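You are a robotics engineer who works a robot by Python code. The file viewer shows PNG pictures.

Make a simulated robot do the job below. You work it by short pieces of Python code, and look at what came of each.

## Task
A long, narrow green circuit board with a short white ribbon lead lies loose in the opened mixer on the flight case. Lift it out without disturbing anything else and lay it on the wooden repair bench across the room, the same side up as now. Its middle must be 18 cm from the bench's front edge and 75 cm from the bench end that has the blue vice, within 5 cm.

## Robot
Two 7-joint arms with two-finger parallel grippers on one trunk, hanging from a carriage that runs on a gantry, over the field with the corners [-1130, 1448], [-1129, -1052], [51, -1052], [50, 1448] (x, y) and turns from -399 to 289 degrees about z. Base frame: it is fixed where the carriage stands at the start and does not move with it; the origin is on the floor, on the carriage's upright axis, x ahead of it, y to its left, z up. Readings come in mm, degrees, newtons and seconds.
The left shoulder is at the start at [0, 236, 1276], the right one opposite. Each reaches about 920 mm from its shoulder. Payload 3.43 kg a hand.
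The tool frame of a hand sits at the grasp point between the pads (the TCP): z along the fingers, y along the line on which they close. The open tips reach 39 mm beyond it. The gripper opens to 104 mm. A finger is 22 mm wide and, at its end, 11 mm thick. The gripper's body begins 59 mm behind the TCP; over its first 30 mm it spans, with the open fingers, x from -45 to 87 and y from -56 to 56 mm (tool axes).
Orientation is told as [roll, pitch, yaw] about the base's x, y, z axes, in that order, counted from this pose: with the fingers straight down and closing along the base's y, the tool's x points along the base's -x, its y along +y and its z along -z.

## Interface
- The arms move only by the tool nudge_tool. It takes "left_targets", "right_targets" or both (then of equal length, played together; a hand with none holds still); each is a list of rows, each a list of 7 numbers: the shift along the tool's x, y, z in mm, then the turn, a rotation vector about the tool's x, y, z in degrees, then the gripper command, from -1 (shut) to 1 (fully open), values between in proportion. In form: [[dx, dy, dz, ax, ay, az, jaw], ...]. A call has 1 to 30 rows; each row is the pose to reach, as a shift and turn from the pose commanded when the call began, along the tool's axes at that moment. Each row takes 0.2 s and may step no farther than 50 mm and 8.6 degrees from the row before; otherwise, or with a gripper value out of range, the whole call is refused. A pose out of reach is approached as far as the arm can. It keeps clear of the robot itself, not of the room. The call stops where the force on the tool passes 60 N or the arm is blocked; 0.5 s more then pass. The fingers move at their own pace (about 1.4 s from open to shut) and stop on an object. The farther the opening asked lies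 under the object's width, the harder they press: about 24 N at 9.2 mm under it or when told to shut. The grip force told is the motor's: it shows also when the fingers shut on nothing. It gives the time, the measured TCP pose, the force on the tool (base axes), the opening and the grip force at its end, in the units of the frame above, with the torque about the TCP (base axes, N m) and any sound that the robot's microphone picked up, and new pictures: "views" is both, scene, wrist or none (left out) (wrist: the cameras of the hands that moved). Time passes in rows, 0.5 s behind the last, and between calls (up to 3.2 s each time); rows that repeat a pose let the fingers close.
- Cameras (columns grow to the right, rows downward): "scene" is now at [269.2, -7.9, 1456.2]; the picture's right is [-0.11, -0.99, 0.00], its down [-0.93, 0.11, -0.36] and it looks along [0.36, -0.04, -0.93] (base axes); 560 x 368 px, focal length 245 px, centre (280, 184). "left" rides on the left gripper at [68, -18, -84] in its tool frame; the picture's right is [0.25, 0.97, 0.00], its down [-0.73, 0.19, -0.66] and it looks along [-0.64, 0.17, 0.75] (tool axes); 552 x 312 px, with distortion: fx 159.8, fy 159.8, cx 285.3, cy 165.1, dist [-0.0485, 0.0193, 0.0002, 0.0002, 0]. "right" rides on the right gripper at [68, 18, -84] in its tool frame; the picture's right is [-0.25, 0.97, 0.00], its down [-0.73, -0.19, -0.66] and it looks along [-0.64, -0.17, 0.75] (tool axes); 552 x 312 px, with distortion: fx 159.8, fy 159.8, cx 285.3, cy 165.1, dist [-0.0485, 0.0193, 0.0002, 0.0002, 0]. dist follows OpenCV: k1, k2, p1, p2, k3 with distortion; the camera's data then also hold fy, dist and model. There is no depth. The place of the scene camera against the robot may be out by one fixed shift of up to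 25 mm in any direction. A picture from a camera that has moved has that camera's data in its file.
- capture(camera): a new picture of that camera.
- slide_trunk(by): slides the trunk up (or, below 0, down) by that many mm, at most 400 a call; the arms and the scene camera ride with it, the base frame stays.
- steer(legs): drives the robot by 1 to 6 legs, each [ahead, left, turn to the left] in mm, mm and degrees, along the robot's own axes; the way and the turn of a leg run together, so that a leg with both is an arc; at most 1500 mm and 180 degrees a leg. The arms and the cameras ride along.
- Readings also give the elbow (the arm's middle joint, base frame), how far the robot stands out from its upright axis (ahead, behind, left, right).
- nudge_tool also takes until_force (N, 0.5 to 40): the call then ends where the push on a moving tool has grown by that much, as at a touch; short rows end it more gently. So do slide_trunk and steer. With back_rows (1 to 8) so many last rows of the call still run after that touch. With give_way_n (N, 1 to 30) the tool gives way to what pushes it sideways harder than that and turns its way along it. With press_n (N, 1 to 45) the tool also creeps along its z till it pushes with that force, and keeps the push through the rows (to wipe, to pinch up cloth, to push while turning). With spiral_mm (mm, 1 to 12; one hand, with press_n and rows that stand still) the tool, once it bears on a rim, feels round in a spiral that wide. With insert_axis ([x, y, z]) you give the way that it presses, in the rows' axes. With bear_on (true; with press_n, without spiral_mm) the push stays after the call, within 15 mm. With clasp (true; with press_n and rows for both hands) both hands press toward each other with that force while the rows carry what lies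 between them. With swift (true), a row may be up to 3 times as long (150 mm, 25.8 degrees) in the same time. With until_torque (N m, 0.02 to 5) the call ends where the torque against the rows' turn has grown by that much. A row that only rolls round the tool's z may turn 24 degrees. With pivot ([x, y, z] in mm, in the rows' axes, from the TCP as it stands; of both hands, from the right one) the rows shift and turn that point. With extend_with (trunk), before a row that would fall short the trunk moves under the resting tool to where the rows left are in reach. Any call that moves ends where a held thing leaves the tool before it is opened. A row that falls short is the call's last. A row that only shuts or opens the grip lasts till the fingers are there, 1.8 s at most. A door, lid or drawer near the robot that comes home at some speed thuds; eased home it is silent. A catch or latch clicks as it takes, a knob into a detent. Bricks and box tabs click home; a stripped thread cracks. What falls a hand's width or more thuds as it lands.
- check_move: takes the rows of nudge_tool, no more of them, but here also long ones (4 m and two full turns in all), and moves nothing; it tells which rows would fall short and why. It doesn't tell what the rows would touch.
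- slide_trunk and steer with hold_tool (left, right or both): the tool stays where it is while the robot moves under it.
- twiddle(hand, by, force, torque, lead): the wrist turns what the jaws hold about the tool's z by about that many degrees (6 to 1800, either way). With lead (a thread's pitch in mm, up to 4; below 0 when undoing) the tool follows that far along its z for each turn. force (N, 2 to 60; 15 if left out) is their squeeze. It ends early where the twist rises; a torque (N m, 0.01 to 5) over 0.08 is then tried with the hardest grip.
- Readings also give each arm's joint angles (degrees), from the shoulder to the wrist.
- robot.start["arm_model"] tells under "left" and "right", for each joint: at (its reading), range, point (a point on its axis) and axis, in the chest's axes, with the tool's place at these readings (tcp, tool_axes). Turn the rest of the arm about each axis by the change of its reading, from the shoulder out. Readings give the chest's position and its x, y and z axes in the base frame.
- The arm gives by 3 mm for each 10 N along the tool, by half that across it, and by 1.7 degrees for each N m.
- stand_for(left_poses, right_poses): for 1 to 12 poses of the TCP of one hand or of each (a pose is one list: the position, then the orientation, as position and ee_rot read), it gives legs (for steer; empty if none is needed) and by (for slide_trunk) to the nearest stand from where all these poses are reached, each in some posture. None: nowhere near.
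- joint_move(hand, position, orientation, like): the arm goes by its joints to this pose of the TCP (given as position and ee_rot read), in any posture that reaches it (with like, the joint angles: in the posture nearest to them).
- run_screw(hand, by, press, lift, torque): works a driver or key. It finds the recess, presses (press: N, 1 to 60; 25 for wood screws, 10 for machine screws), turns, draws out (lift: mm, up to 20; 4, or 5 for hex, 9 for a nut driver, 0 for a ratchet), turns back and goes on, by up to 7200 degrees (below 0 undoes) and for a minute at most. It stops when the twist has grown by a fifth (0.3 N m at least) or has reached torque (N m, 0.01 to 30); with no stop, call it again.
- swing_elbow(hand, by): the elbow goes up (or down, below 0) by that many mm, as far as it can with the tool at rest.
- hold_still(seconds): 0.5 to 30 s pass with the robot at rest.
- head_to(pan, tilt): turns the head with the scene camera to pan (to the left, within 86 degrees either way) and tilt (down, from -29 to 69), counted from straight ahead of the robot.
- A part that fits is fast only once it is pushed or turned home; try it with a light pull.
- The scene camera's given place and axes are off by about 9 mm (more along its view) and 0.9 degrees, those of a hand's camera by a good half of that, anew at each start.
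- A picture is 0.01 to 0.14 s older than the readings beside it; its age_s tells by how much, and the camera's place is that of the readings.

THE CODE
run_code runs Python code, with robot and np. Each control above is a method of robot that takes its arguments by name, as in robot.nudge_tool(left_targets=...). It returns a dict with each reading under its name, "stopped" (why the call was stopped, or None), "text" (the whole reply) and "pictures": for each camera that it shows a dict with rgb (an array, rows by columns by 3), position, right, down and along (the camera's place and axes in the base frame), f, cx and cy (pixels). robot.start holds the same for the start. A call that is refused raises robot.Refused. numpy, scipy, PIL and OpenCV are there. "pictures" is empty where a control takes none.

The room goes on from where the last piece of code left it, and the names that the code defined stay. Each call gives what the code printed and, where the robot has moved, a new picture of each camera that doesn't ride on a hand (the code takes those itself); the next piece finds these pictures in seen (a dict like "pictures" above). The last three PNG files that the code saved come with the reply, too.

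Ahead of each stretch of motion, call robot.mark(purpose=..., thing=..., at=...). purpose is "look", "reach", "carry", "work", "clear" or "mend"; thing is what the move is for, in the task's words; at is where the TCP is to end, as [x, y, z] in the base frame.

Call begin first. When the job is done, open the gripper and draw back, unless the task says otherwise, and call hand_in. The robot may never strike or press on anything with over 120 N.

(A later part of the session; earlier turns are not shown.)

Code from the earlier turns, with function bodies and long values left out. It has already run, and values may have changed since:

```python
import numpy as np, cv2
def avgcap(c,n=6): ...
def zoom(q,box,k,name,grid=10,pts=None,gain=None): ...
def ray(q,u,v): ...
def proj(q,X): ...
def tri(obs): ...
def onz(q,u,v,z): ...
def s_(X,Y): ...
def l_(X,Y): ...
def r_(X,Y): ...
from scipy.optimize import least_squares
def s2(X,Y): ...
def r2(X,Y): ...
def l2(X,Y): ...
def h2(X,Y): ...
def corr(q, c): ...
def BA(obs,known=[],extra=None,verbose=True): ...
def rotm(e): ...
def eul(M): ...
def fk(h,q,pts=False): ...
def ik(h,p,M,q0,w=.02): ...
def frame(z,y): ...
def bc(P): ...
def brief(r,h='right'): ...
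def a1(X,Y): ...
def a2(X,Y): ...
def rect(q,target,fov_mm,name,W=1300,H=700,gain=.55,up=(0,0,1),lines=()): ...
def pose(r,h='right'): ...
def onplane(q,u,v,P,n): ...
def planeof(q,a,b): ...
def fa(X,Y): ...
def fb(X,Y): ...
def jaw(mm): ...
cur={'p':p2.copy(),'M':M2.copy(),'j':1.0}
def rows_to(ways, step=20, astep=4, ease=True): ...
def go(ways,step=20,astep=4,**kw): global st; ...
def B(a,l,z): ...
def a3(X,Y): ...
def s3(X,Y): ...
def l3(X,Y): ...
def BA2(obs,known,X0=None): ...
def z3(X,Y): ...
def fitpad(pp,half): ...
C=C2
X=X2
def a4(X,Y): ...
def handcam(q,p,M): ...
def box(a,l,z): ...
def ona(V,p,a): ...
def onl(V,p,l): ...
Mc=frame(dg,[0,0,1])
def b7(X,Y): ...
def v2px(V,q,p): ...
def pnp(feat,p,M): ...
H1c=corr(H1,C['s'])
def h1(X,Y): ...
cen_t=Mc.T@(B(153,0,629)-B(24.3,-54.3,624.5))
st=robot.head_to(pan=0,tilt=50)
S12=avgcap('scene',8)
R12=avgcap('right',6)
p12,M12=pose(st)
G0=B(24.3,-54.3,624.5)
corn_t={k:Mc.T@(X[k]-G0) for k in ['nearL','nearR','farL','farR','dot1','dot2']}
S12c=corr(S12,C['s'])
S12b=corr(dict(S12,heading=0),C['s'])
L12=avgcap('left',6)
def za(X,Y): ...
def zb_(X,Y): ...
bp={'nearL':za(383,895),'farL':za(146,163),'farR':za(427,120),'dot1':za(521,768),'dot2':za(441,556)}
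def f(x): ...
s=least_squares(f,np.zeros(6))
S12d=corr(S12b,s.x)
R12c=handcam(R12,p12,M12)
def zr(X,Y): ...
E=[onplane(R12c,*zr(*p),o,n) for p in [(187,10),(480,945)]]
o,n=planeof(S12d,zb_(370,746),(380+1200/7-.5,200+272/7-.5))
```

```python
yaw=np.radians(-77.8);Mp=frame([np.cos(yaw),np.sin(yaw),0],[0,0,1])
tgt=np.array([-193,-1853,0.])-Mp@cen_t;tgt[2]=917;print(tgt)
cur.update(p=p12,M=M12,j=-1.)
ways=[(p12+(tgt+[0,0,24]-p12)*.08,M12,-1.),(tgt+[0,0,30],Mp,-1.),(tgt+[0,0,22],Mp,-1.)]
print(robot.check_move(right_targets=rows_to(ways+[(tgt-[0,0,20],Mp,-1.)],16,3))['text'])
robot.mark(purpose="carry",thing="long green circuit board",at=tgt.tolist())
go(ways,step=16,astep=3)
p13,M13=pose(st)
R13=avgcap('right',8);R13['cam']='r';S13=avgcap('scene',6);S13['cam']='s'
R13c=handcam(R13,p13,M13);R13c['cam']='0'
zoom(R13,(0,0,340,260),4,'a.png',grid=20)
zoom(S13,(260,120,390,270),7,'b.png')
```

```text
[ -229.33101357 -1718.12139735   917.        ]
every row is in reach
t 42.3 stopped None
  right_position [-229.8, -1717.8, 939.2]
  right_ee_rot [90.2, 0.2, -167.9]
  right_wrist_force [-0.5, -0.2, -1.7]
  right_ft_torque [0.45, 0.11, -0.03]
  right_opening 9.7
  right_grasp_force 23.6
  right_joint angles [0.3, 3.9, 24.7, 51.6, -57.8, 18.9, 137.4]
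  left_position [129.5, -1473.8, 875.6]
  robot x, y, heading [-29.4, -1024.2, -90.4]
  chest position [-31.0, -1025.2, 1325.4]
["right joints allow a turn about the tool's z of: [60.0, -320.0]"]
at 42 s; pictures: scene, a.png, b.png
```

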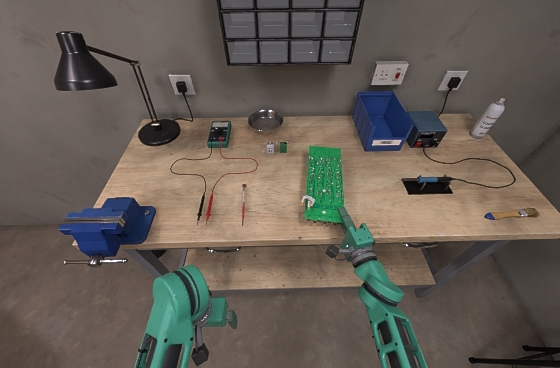

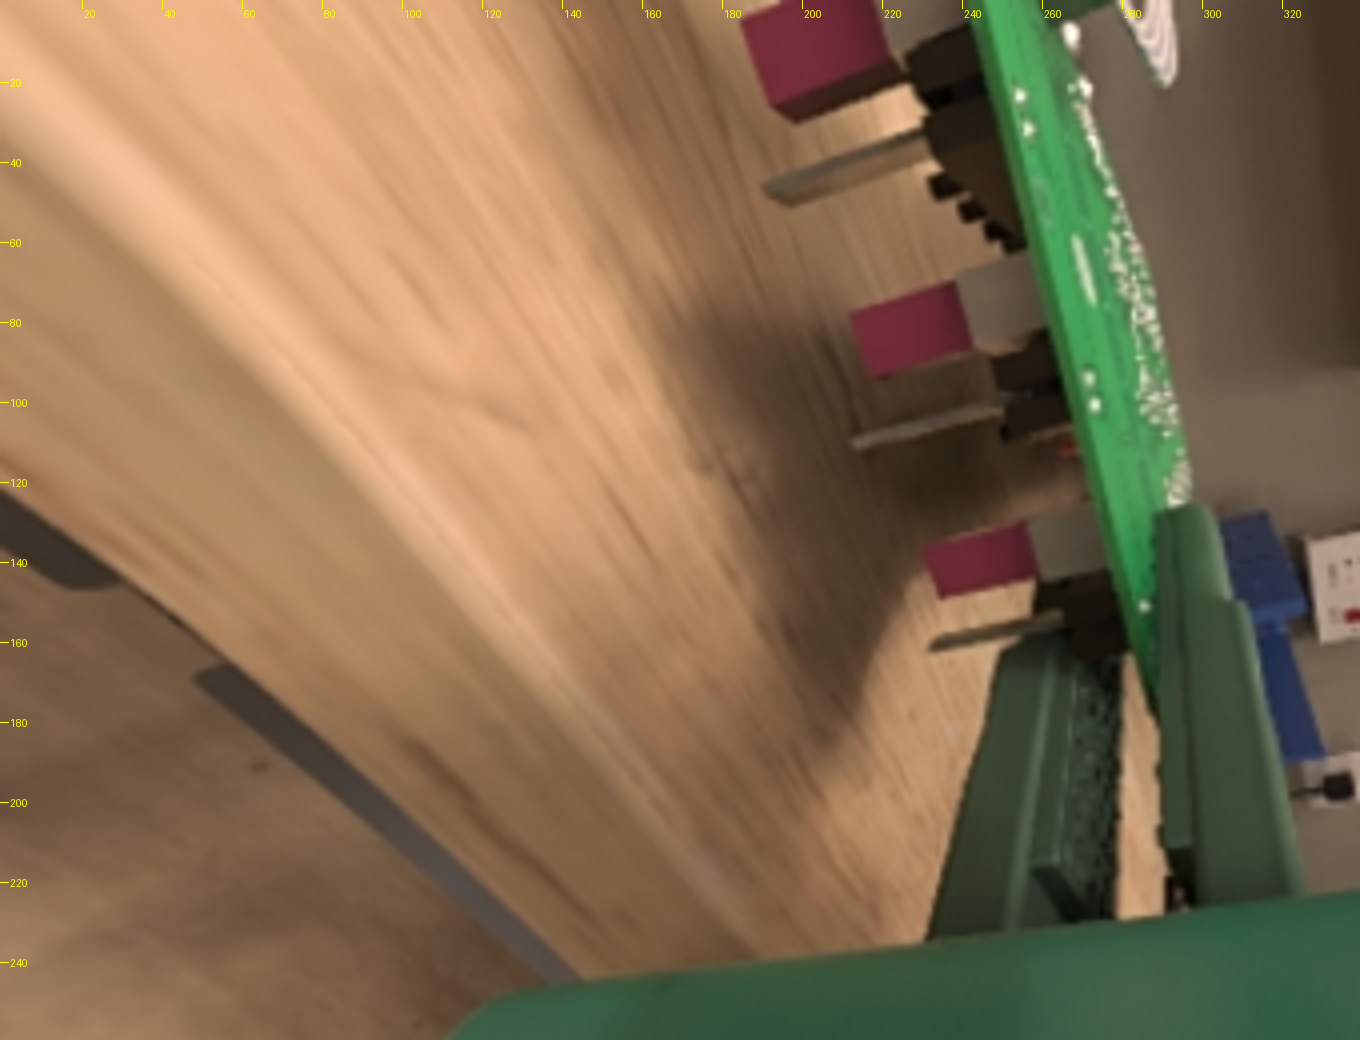

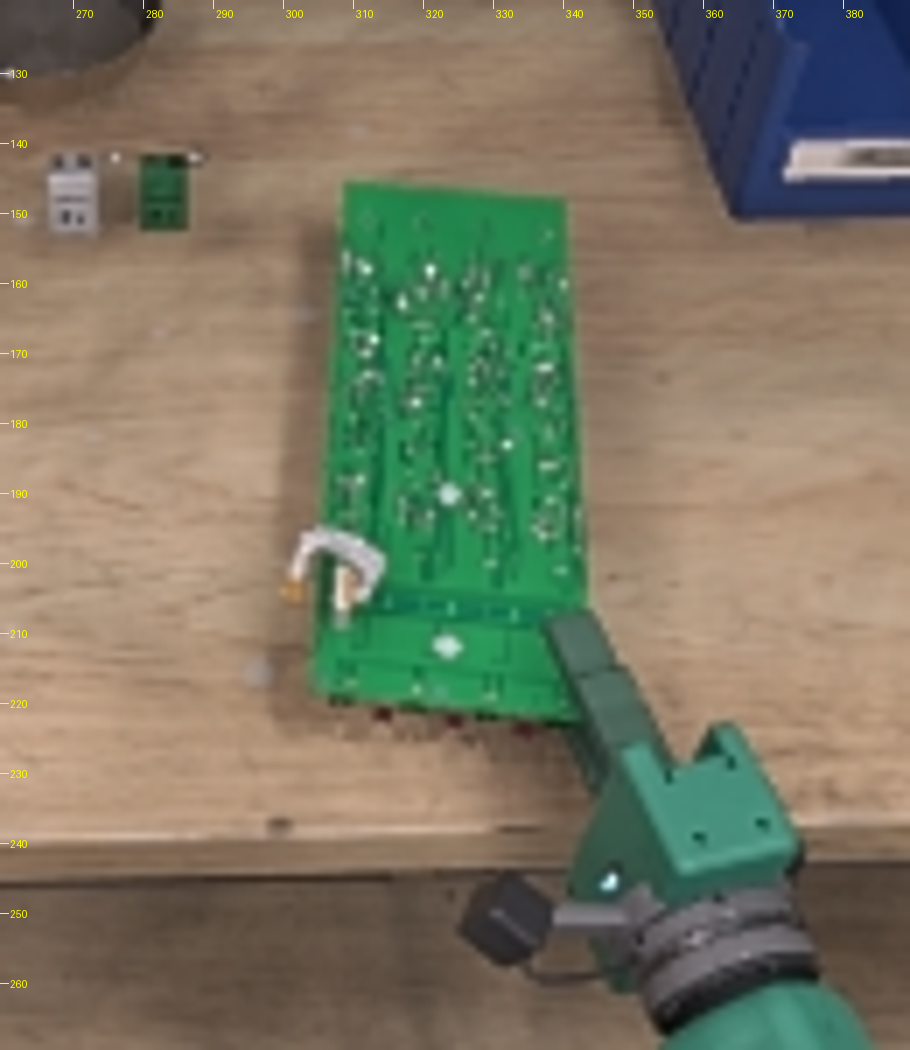

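```python
def z13(X,Y): return (X/4-.5,Y/4-.5)
def zs(X,Y): return (260+X/7-.5,120+Y/7-.5)
o,n=planeof(S12d,zb_(109,722),(380+1200/7-.5,200+235/7-.5))
print([onplane(R13c,*z13(*p),o,n).round(1) for p in [(200,275),(400,480),(720,940)]])
print('mark',tri([(R12c,)+zr(322,683),(R13c,)+z13(408,738)]))
print('mark2',tri([(R12c,)+zr(572,775),(R13c,)+z13(952,735)]))
S13d=corr(corr(S13,C['s']),s.x)
print([ (proj(S13d,p13+M13@corn_t[k])-zs(*p)).round(1) for k,p in [('dot1',(447,646)),('farL',(343,181)),('farR',(567,200))]])
for p in [(625,745),(665,740),(710,728),(735,722),(803,845),(675,870)]:
    P=onz(S13d,*zs(*p),p13[2]+56);print((M13.T@(P-p13)).round(1),P.round(1))
V13=rect(R13c,p13+M13@[30,-15,60],200,'a.png',gain=.5)
```

```text
[array([ -166. , -1675.6,   885.9]), array([ -181.3, -1673.7,   889.7]), array([ -252.4, -1685.7,   866.8])]
mark (array([ -205.2, -1678.3,   859.3]), [array([0.4, 0.3]), array([-1.5, -0.4])])
mark2 (array([ -260.7, -1748.8,   883.1]), [array([-0.3,  0.1]), array([ 0.5, -0.2])])
[array([ 0.7, -0.4]), array([ 0.4, -0.5]), array([ 0.5, -0.3])]
[ 24.   56.1 -61.4] [ -219.4 -1652.6   995.2]
[  9.2  56.2 -62.8] [ -234.2 -1654.3   995.2]
[ -8.6  56.2 -61.9] [ -251.5 -1658.9   995.2]
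[-18.5  56.3 -61.7] [ -261.1 -1661.2   995.2]
[ -19.7   56.5 -111.8] [ -272.7 -1612.4   995.2]
[  27.    56.3 -110.4] [ -226.8 -1604.1   995.2]
at 42 s; pictures: a.png
```

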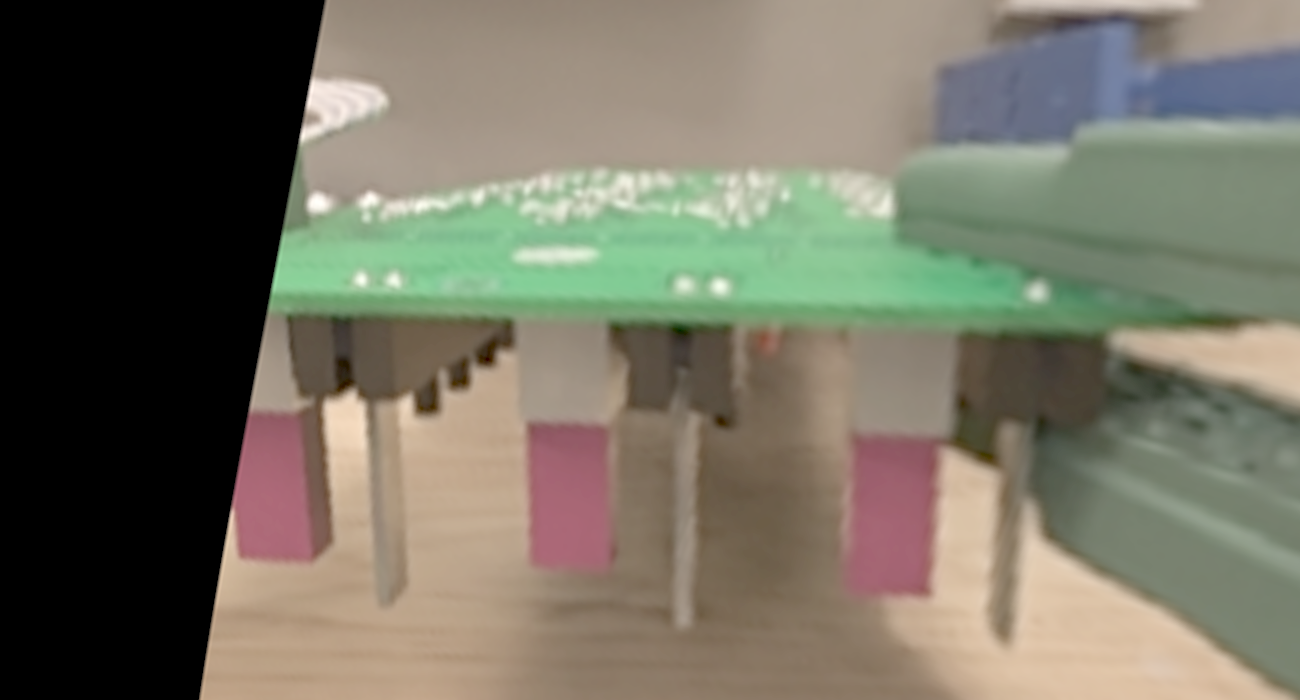

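```python
ys=[4,8,12,15]+list(np.arange(16.5,34,1.5))
st=robot.nudge_tool(right_targets=[[0,-float(y),min(3.,float(y)/4),0,0,0,-1] for y in ys],until_force=2.5)
brief(st)
p14,M14=pose(st)
R14=avgcap('right',8);R14c=handcam(R14,p14,M14);R14c['cam']='0'
V14=rect(R14c,p14+M14@[30,-15,60],200,'a.png',gain=.5)
```

```text
t 45.5 stopped stopped in row 14 (right hand): the force on the tool changed by as much as was asked; the commanded pose now lies on the row's line, as far along as the tool got
  right_position [-229.4, -1721.1, 914.7]
  right_ee_rot [90.4, 0.0, -167.9]
  right_wrist_force [-0.2, 0.7, -1.3]
  right_ft_torque [0.28, 0.09, -0.03]
  right_opening 9.7
  right_grasp_force 24.3
  right_joint angles [0.3, 9.0, 17.4, 49.9, -49.0, 22.0, 126.3]
  left_position [129.4, -1474.0, 875.6]
  robot x, y, heading [-29.4, -1024.2, -90.4]
  chest position [-31.0, -1025.3, 1325.4]
["right joints allow a turn about the tool's z of: [60.0, -300.0]", "stopped in row 14 (right hand): the force on the tool changed by as much as was asked; the commanded pose now lies on the row's line, as far along as the tool got"]
at 46 s; pictures: scene, a.png
```

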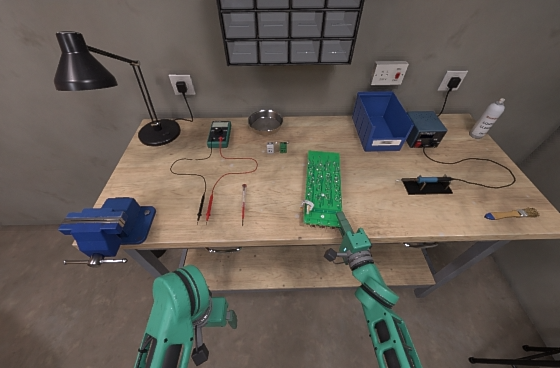

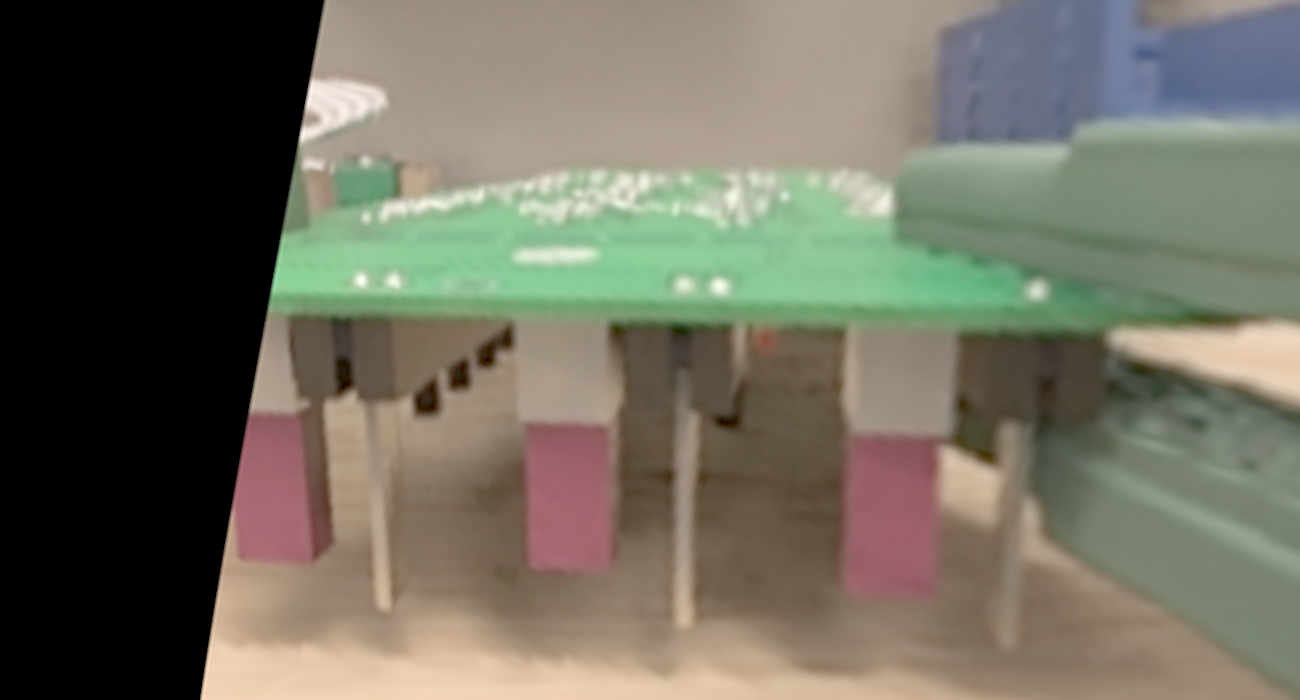

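```python
robot.mark(purpose="clear",thing="long green circuit board",at=(p14+M14@[0,40,-150]).tolist())
st=robot.nudge_tool(right_targets=[[0,-1,0,0,0,0,-1],[0,-1,0,0,0,0,jaw(10)],[0,-1,0,0,0,0,jaw(16)],[0,-1,0,0,0,0,jaw(22)]])
brief(st)
p15,M15=pose(st)
R15=avgcap('right',8);R15c=handcam(R15,p15,M15);R15c['cam']='0'
V15=rect(R15c,p15+M15@[30,-15,60],200,'a.png',gain=.5)
```

```text
t 48.0 stopped None
  right_position [-229.4, -1719.5, 911.1]
  right_ee_rot [90.1, -0.1, -167.8]
  right_wrist_force [-1.0, 0.4, 0.3]
  right_ft_torque [0.0, 0.01, 0.0]
  right_opening 21.8
  right_grasp_force 0.1
  right_joint angles [0.3, 9.1, 17.2, 49.7, -48.9, 22.1, 126.1]
  left_position [129.4, -1474.1, 875.7]
  robot x, y, heading [-29.4, -1024.2, -90.4]
  chest position [-31.0, -1025.4, 1325.4]
["right joints allow a turn about the tool's z of: [60.0, -300.0]"]
at 48 s; pictures: scene, a.png
```

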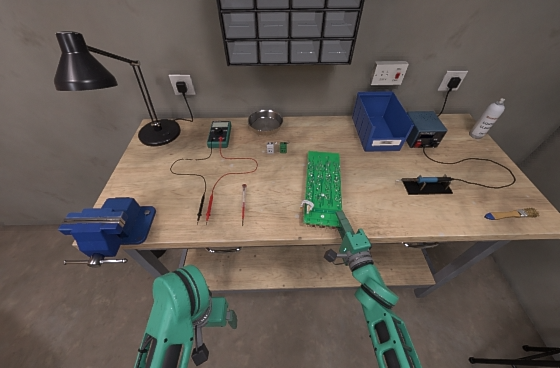

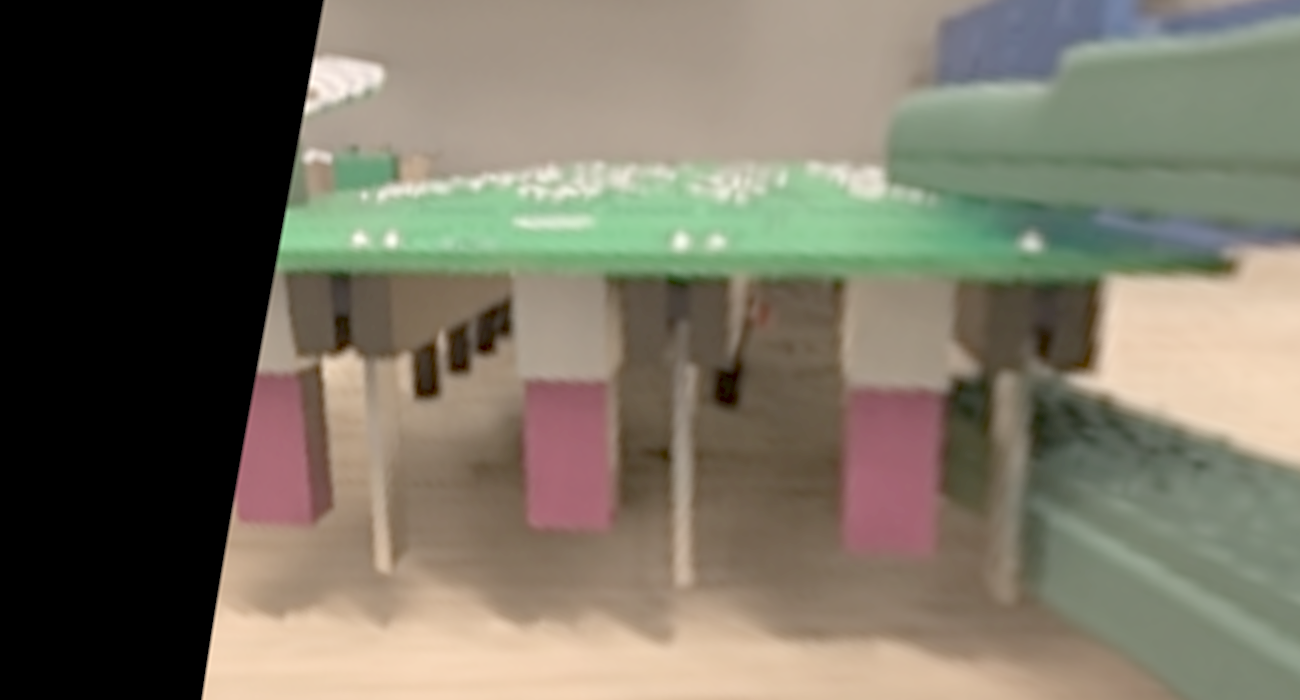

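```python
rows=[[0,2,-4,0,0,0,jaw(22)],[-.5,3,-16,0,0,0,jaw(22)],[-1,3,-36,0,0,0,jaw(22)],[-1,3,-60,0,0,0,jaw(22)],[-1,8,-86,0,0,0,jaw(22)],[-1,18,-110,0,0,0,jaw(45)],[-1,29,-130,0,0,0,jaw(70)],[-1,37,-144,0,0,0,jaw(90)],[-1,40,-150,0,0,0,1]]
st=robot.nudge_tool(right_targets=rows);brief(st)
p16,M16=pose(st)
S16=avgcap('scene',8);S16['cam']='s';S16d=corr(corr(S16,C['s']),s.x)
R16=avgcap('right',8);R16c=handcam(R16,p16,M16);R16c['cam']='0'
zoom(S16,(260,120,390,270),7,'a.png')
V16=rect(R16c,p15+M15@[55,-10,10],220,'b.png',gain=.6)
zoom(S16,(0,0,560,368),2,'c.png',grid=0)
a=S16['rgb'].astype(int);m=((a[...,1]-a[...,0]>35)&(a[...,1]-a[...,2]>30)).astype(np.uint8);m[:150]=0;m[232:]=0;m[:,:295]=0;m[:,350:]=0
cnt=cv2.convexHull(cv2.findNonZero(m))[:,0]
zb0=879
W=np.array([onz(S16d,u,v,zb0+41)[:2] for u,v in cnt],np.float32);rc=cv2.minAreaRect(W);print(rc)
FL=onz(S16d,*zb_(109,722),zb0);FR=onz(S16d,380+1200/7-.5,200+235/7-.5,zb0);e=(FR-FL)/np.linalg.norm(FR-FL);nb=np.cross([0,0,1],e)
c=np.array([*rc[0],zb0]);print('from vice end',(c-FL)@e,'from front',(c-FL)@nb)
```

```text
t 50.2 stopped None
  right_position [-262.1, -1573.3, 951.3]
  right_ee_rot [89.8, -0.1, -167.6]
  right_wrist_force [-0.9, 0.2, -0.1]
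  right_ft_torque [0.0, -0.02, 0.02]
  right_opening 98.6
  right_grasp_force 0.0
  right_joint angles [6.3, -33.8, 43.7, 72.5, -75.7, 23.8, 152.3]
  left_position [129.5, -1474.2, 875.8]
  robot x, y, heading [-29.4, -1024.2, -90.4]
  chest position [-31.0, -1025.5, 1325.4]
["right joints allow a turn about the tool's z of: [50.0, -340.0]"]
((-192.0157928466797, -1853.726806640625), (307.7773742675781, 112.4522933959961), 82.0995101928711)
from vice end 747.8439981352574 from front 173.88421459976195
at 50 s; pictures: scene, a.png, b.png, c.png
```

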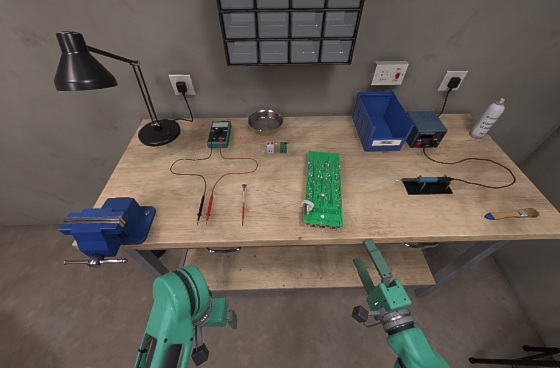

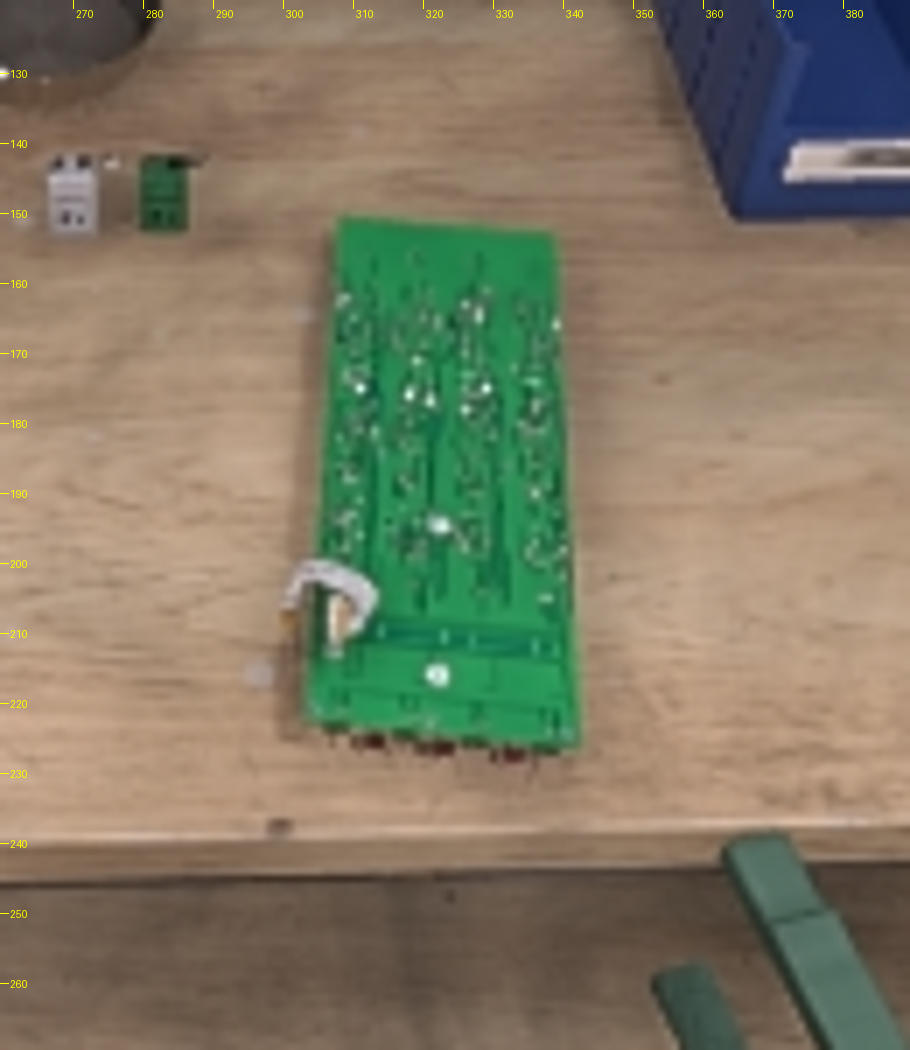

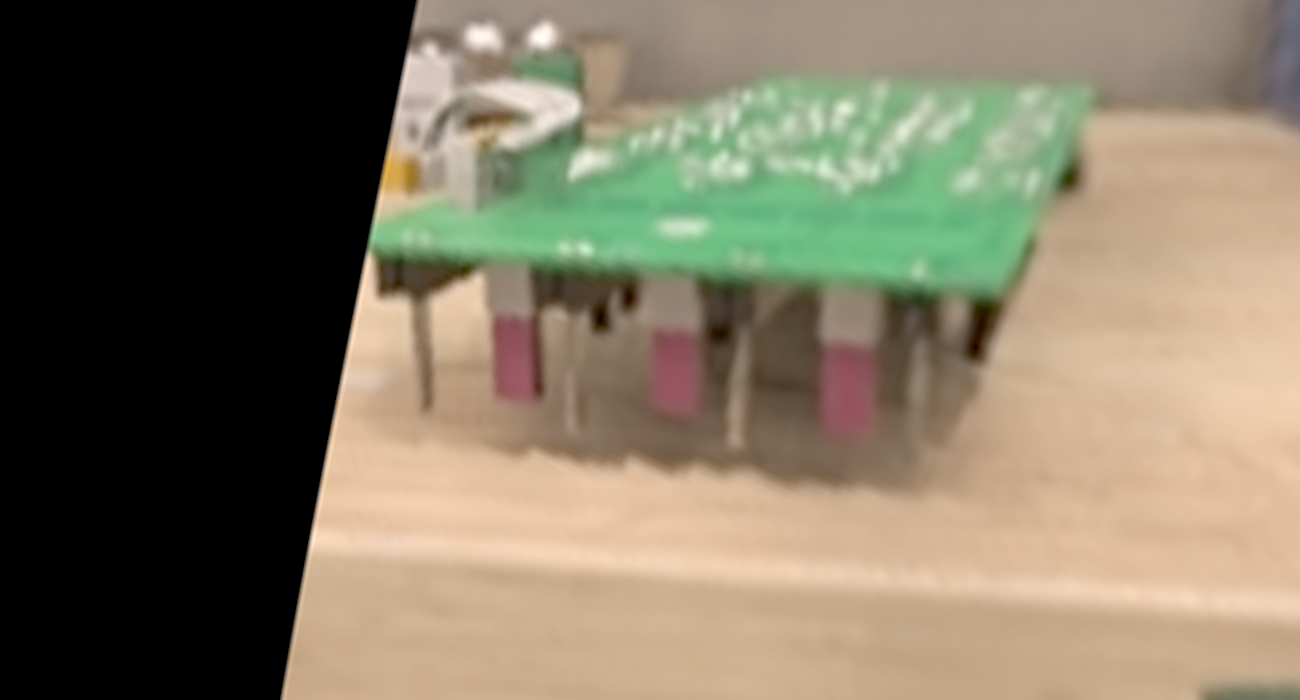

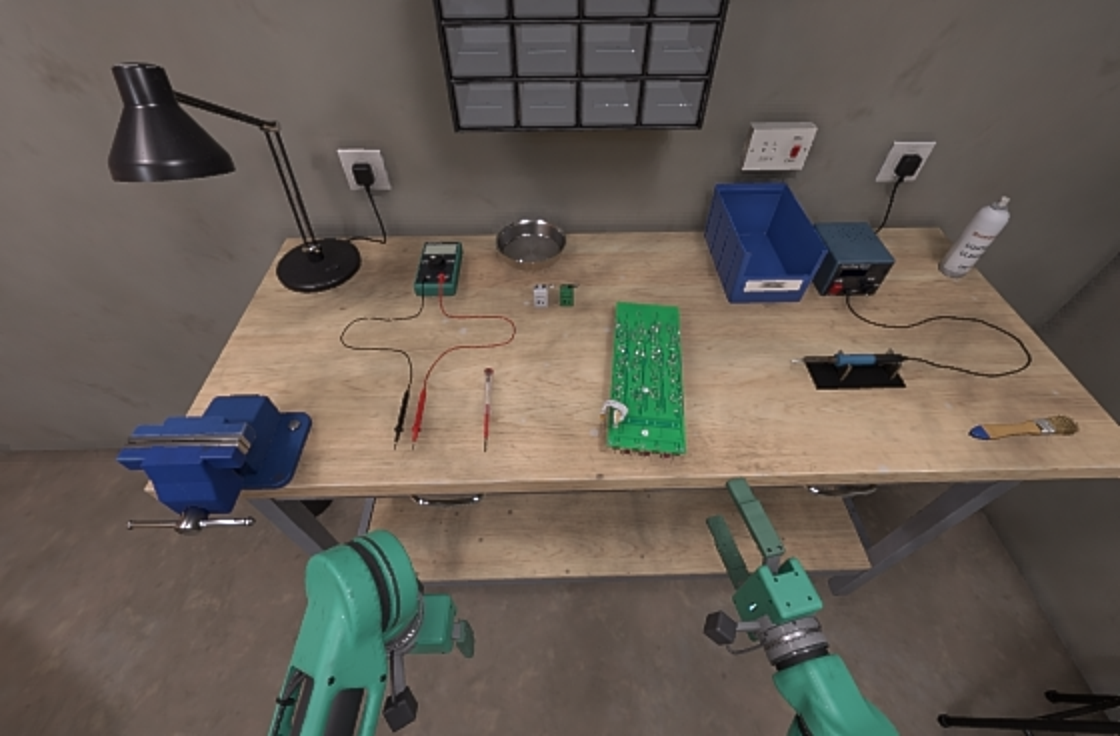

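Request:
hand_in()

```text
Handed in.
```

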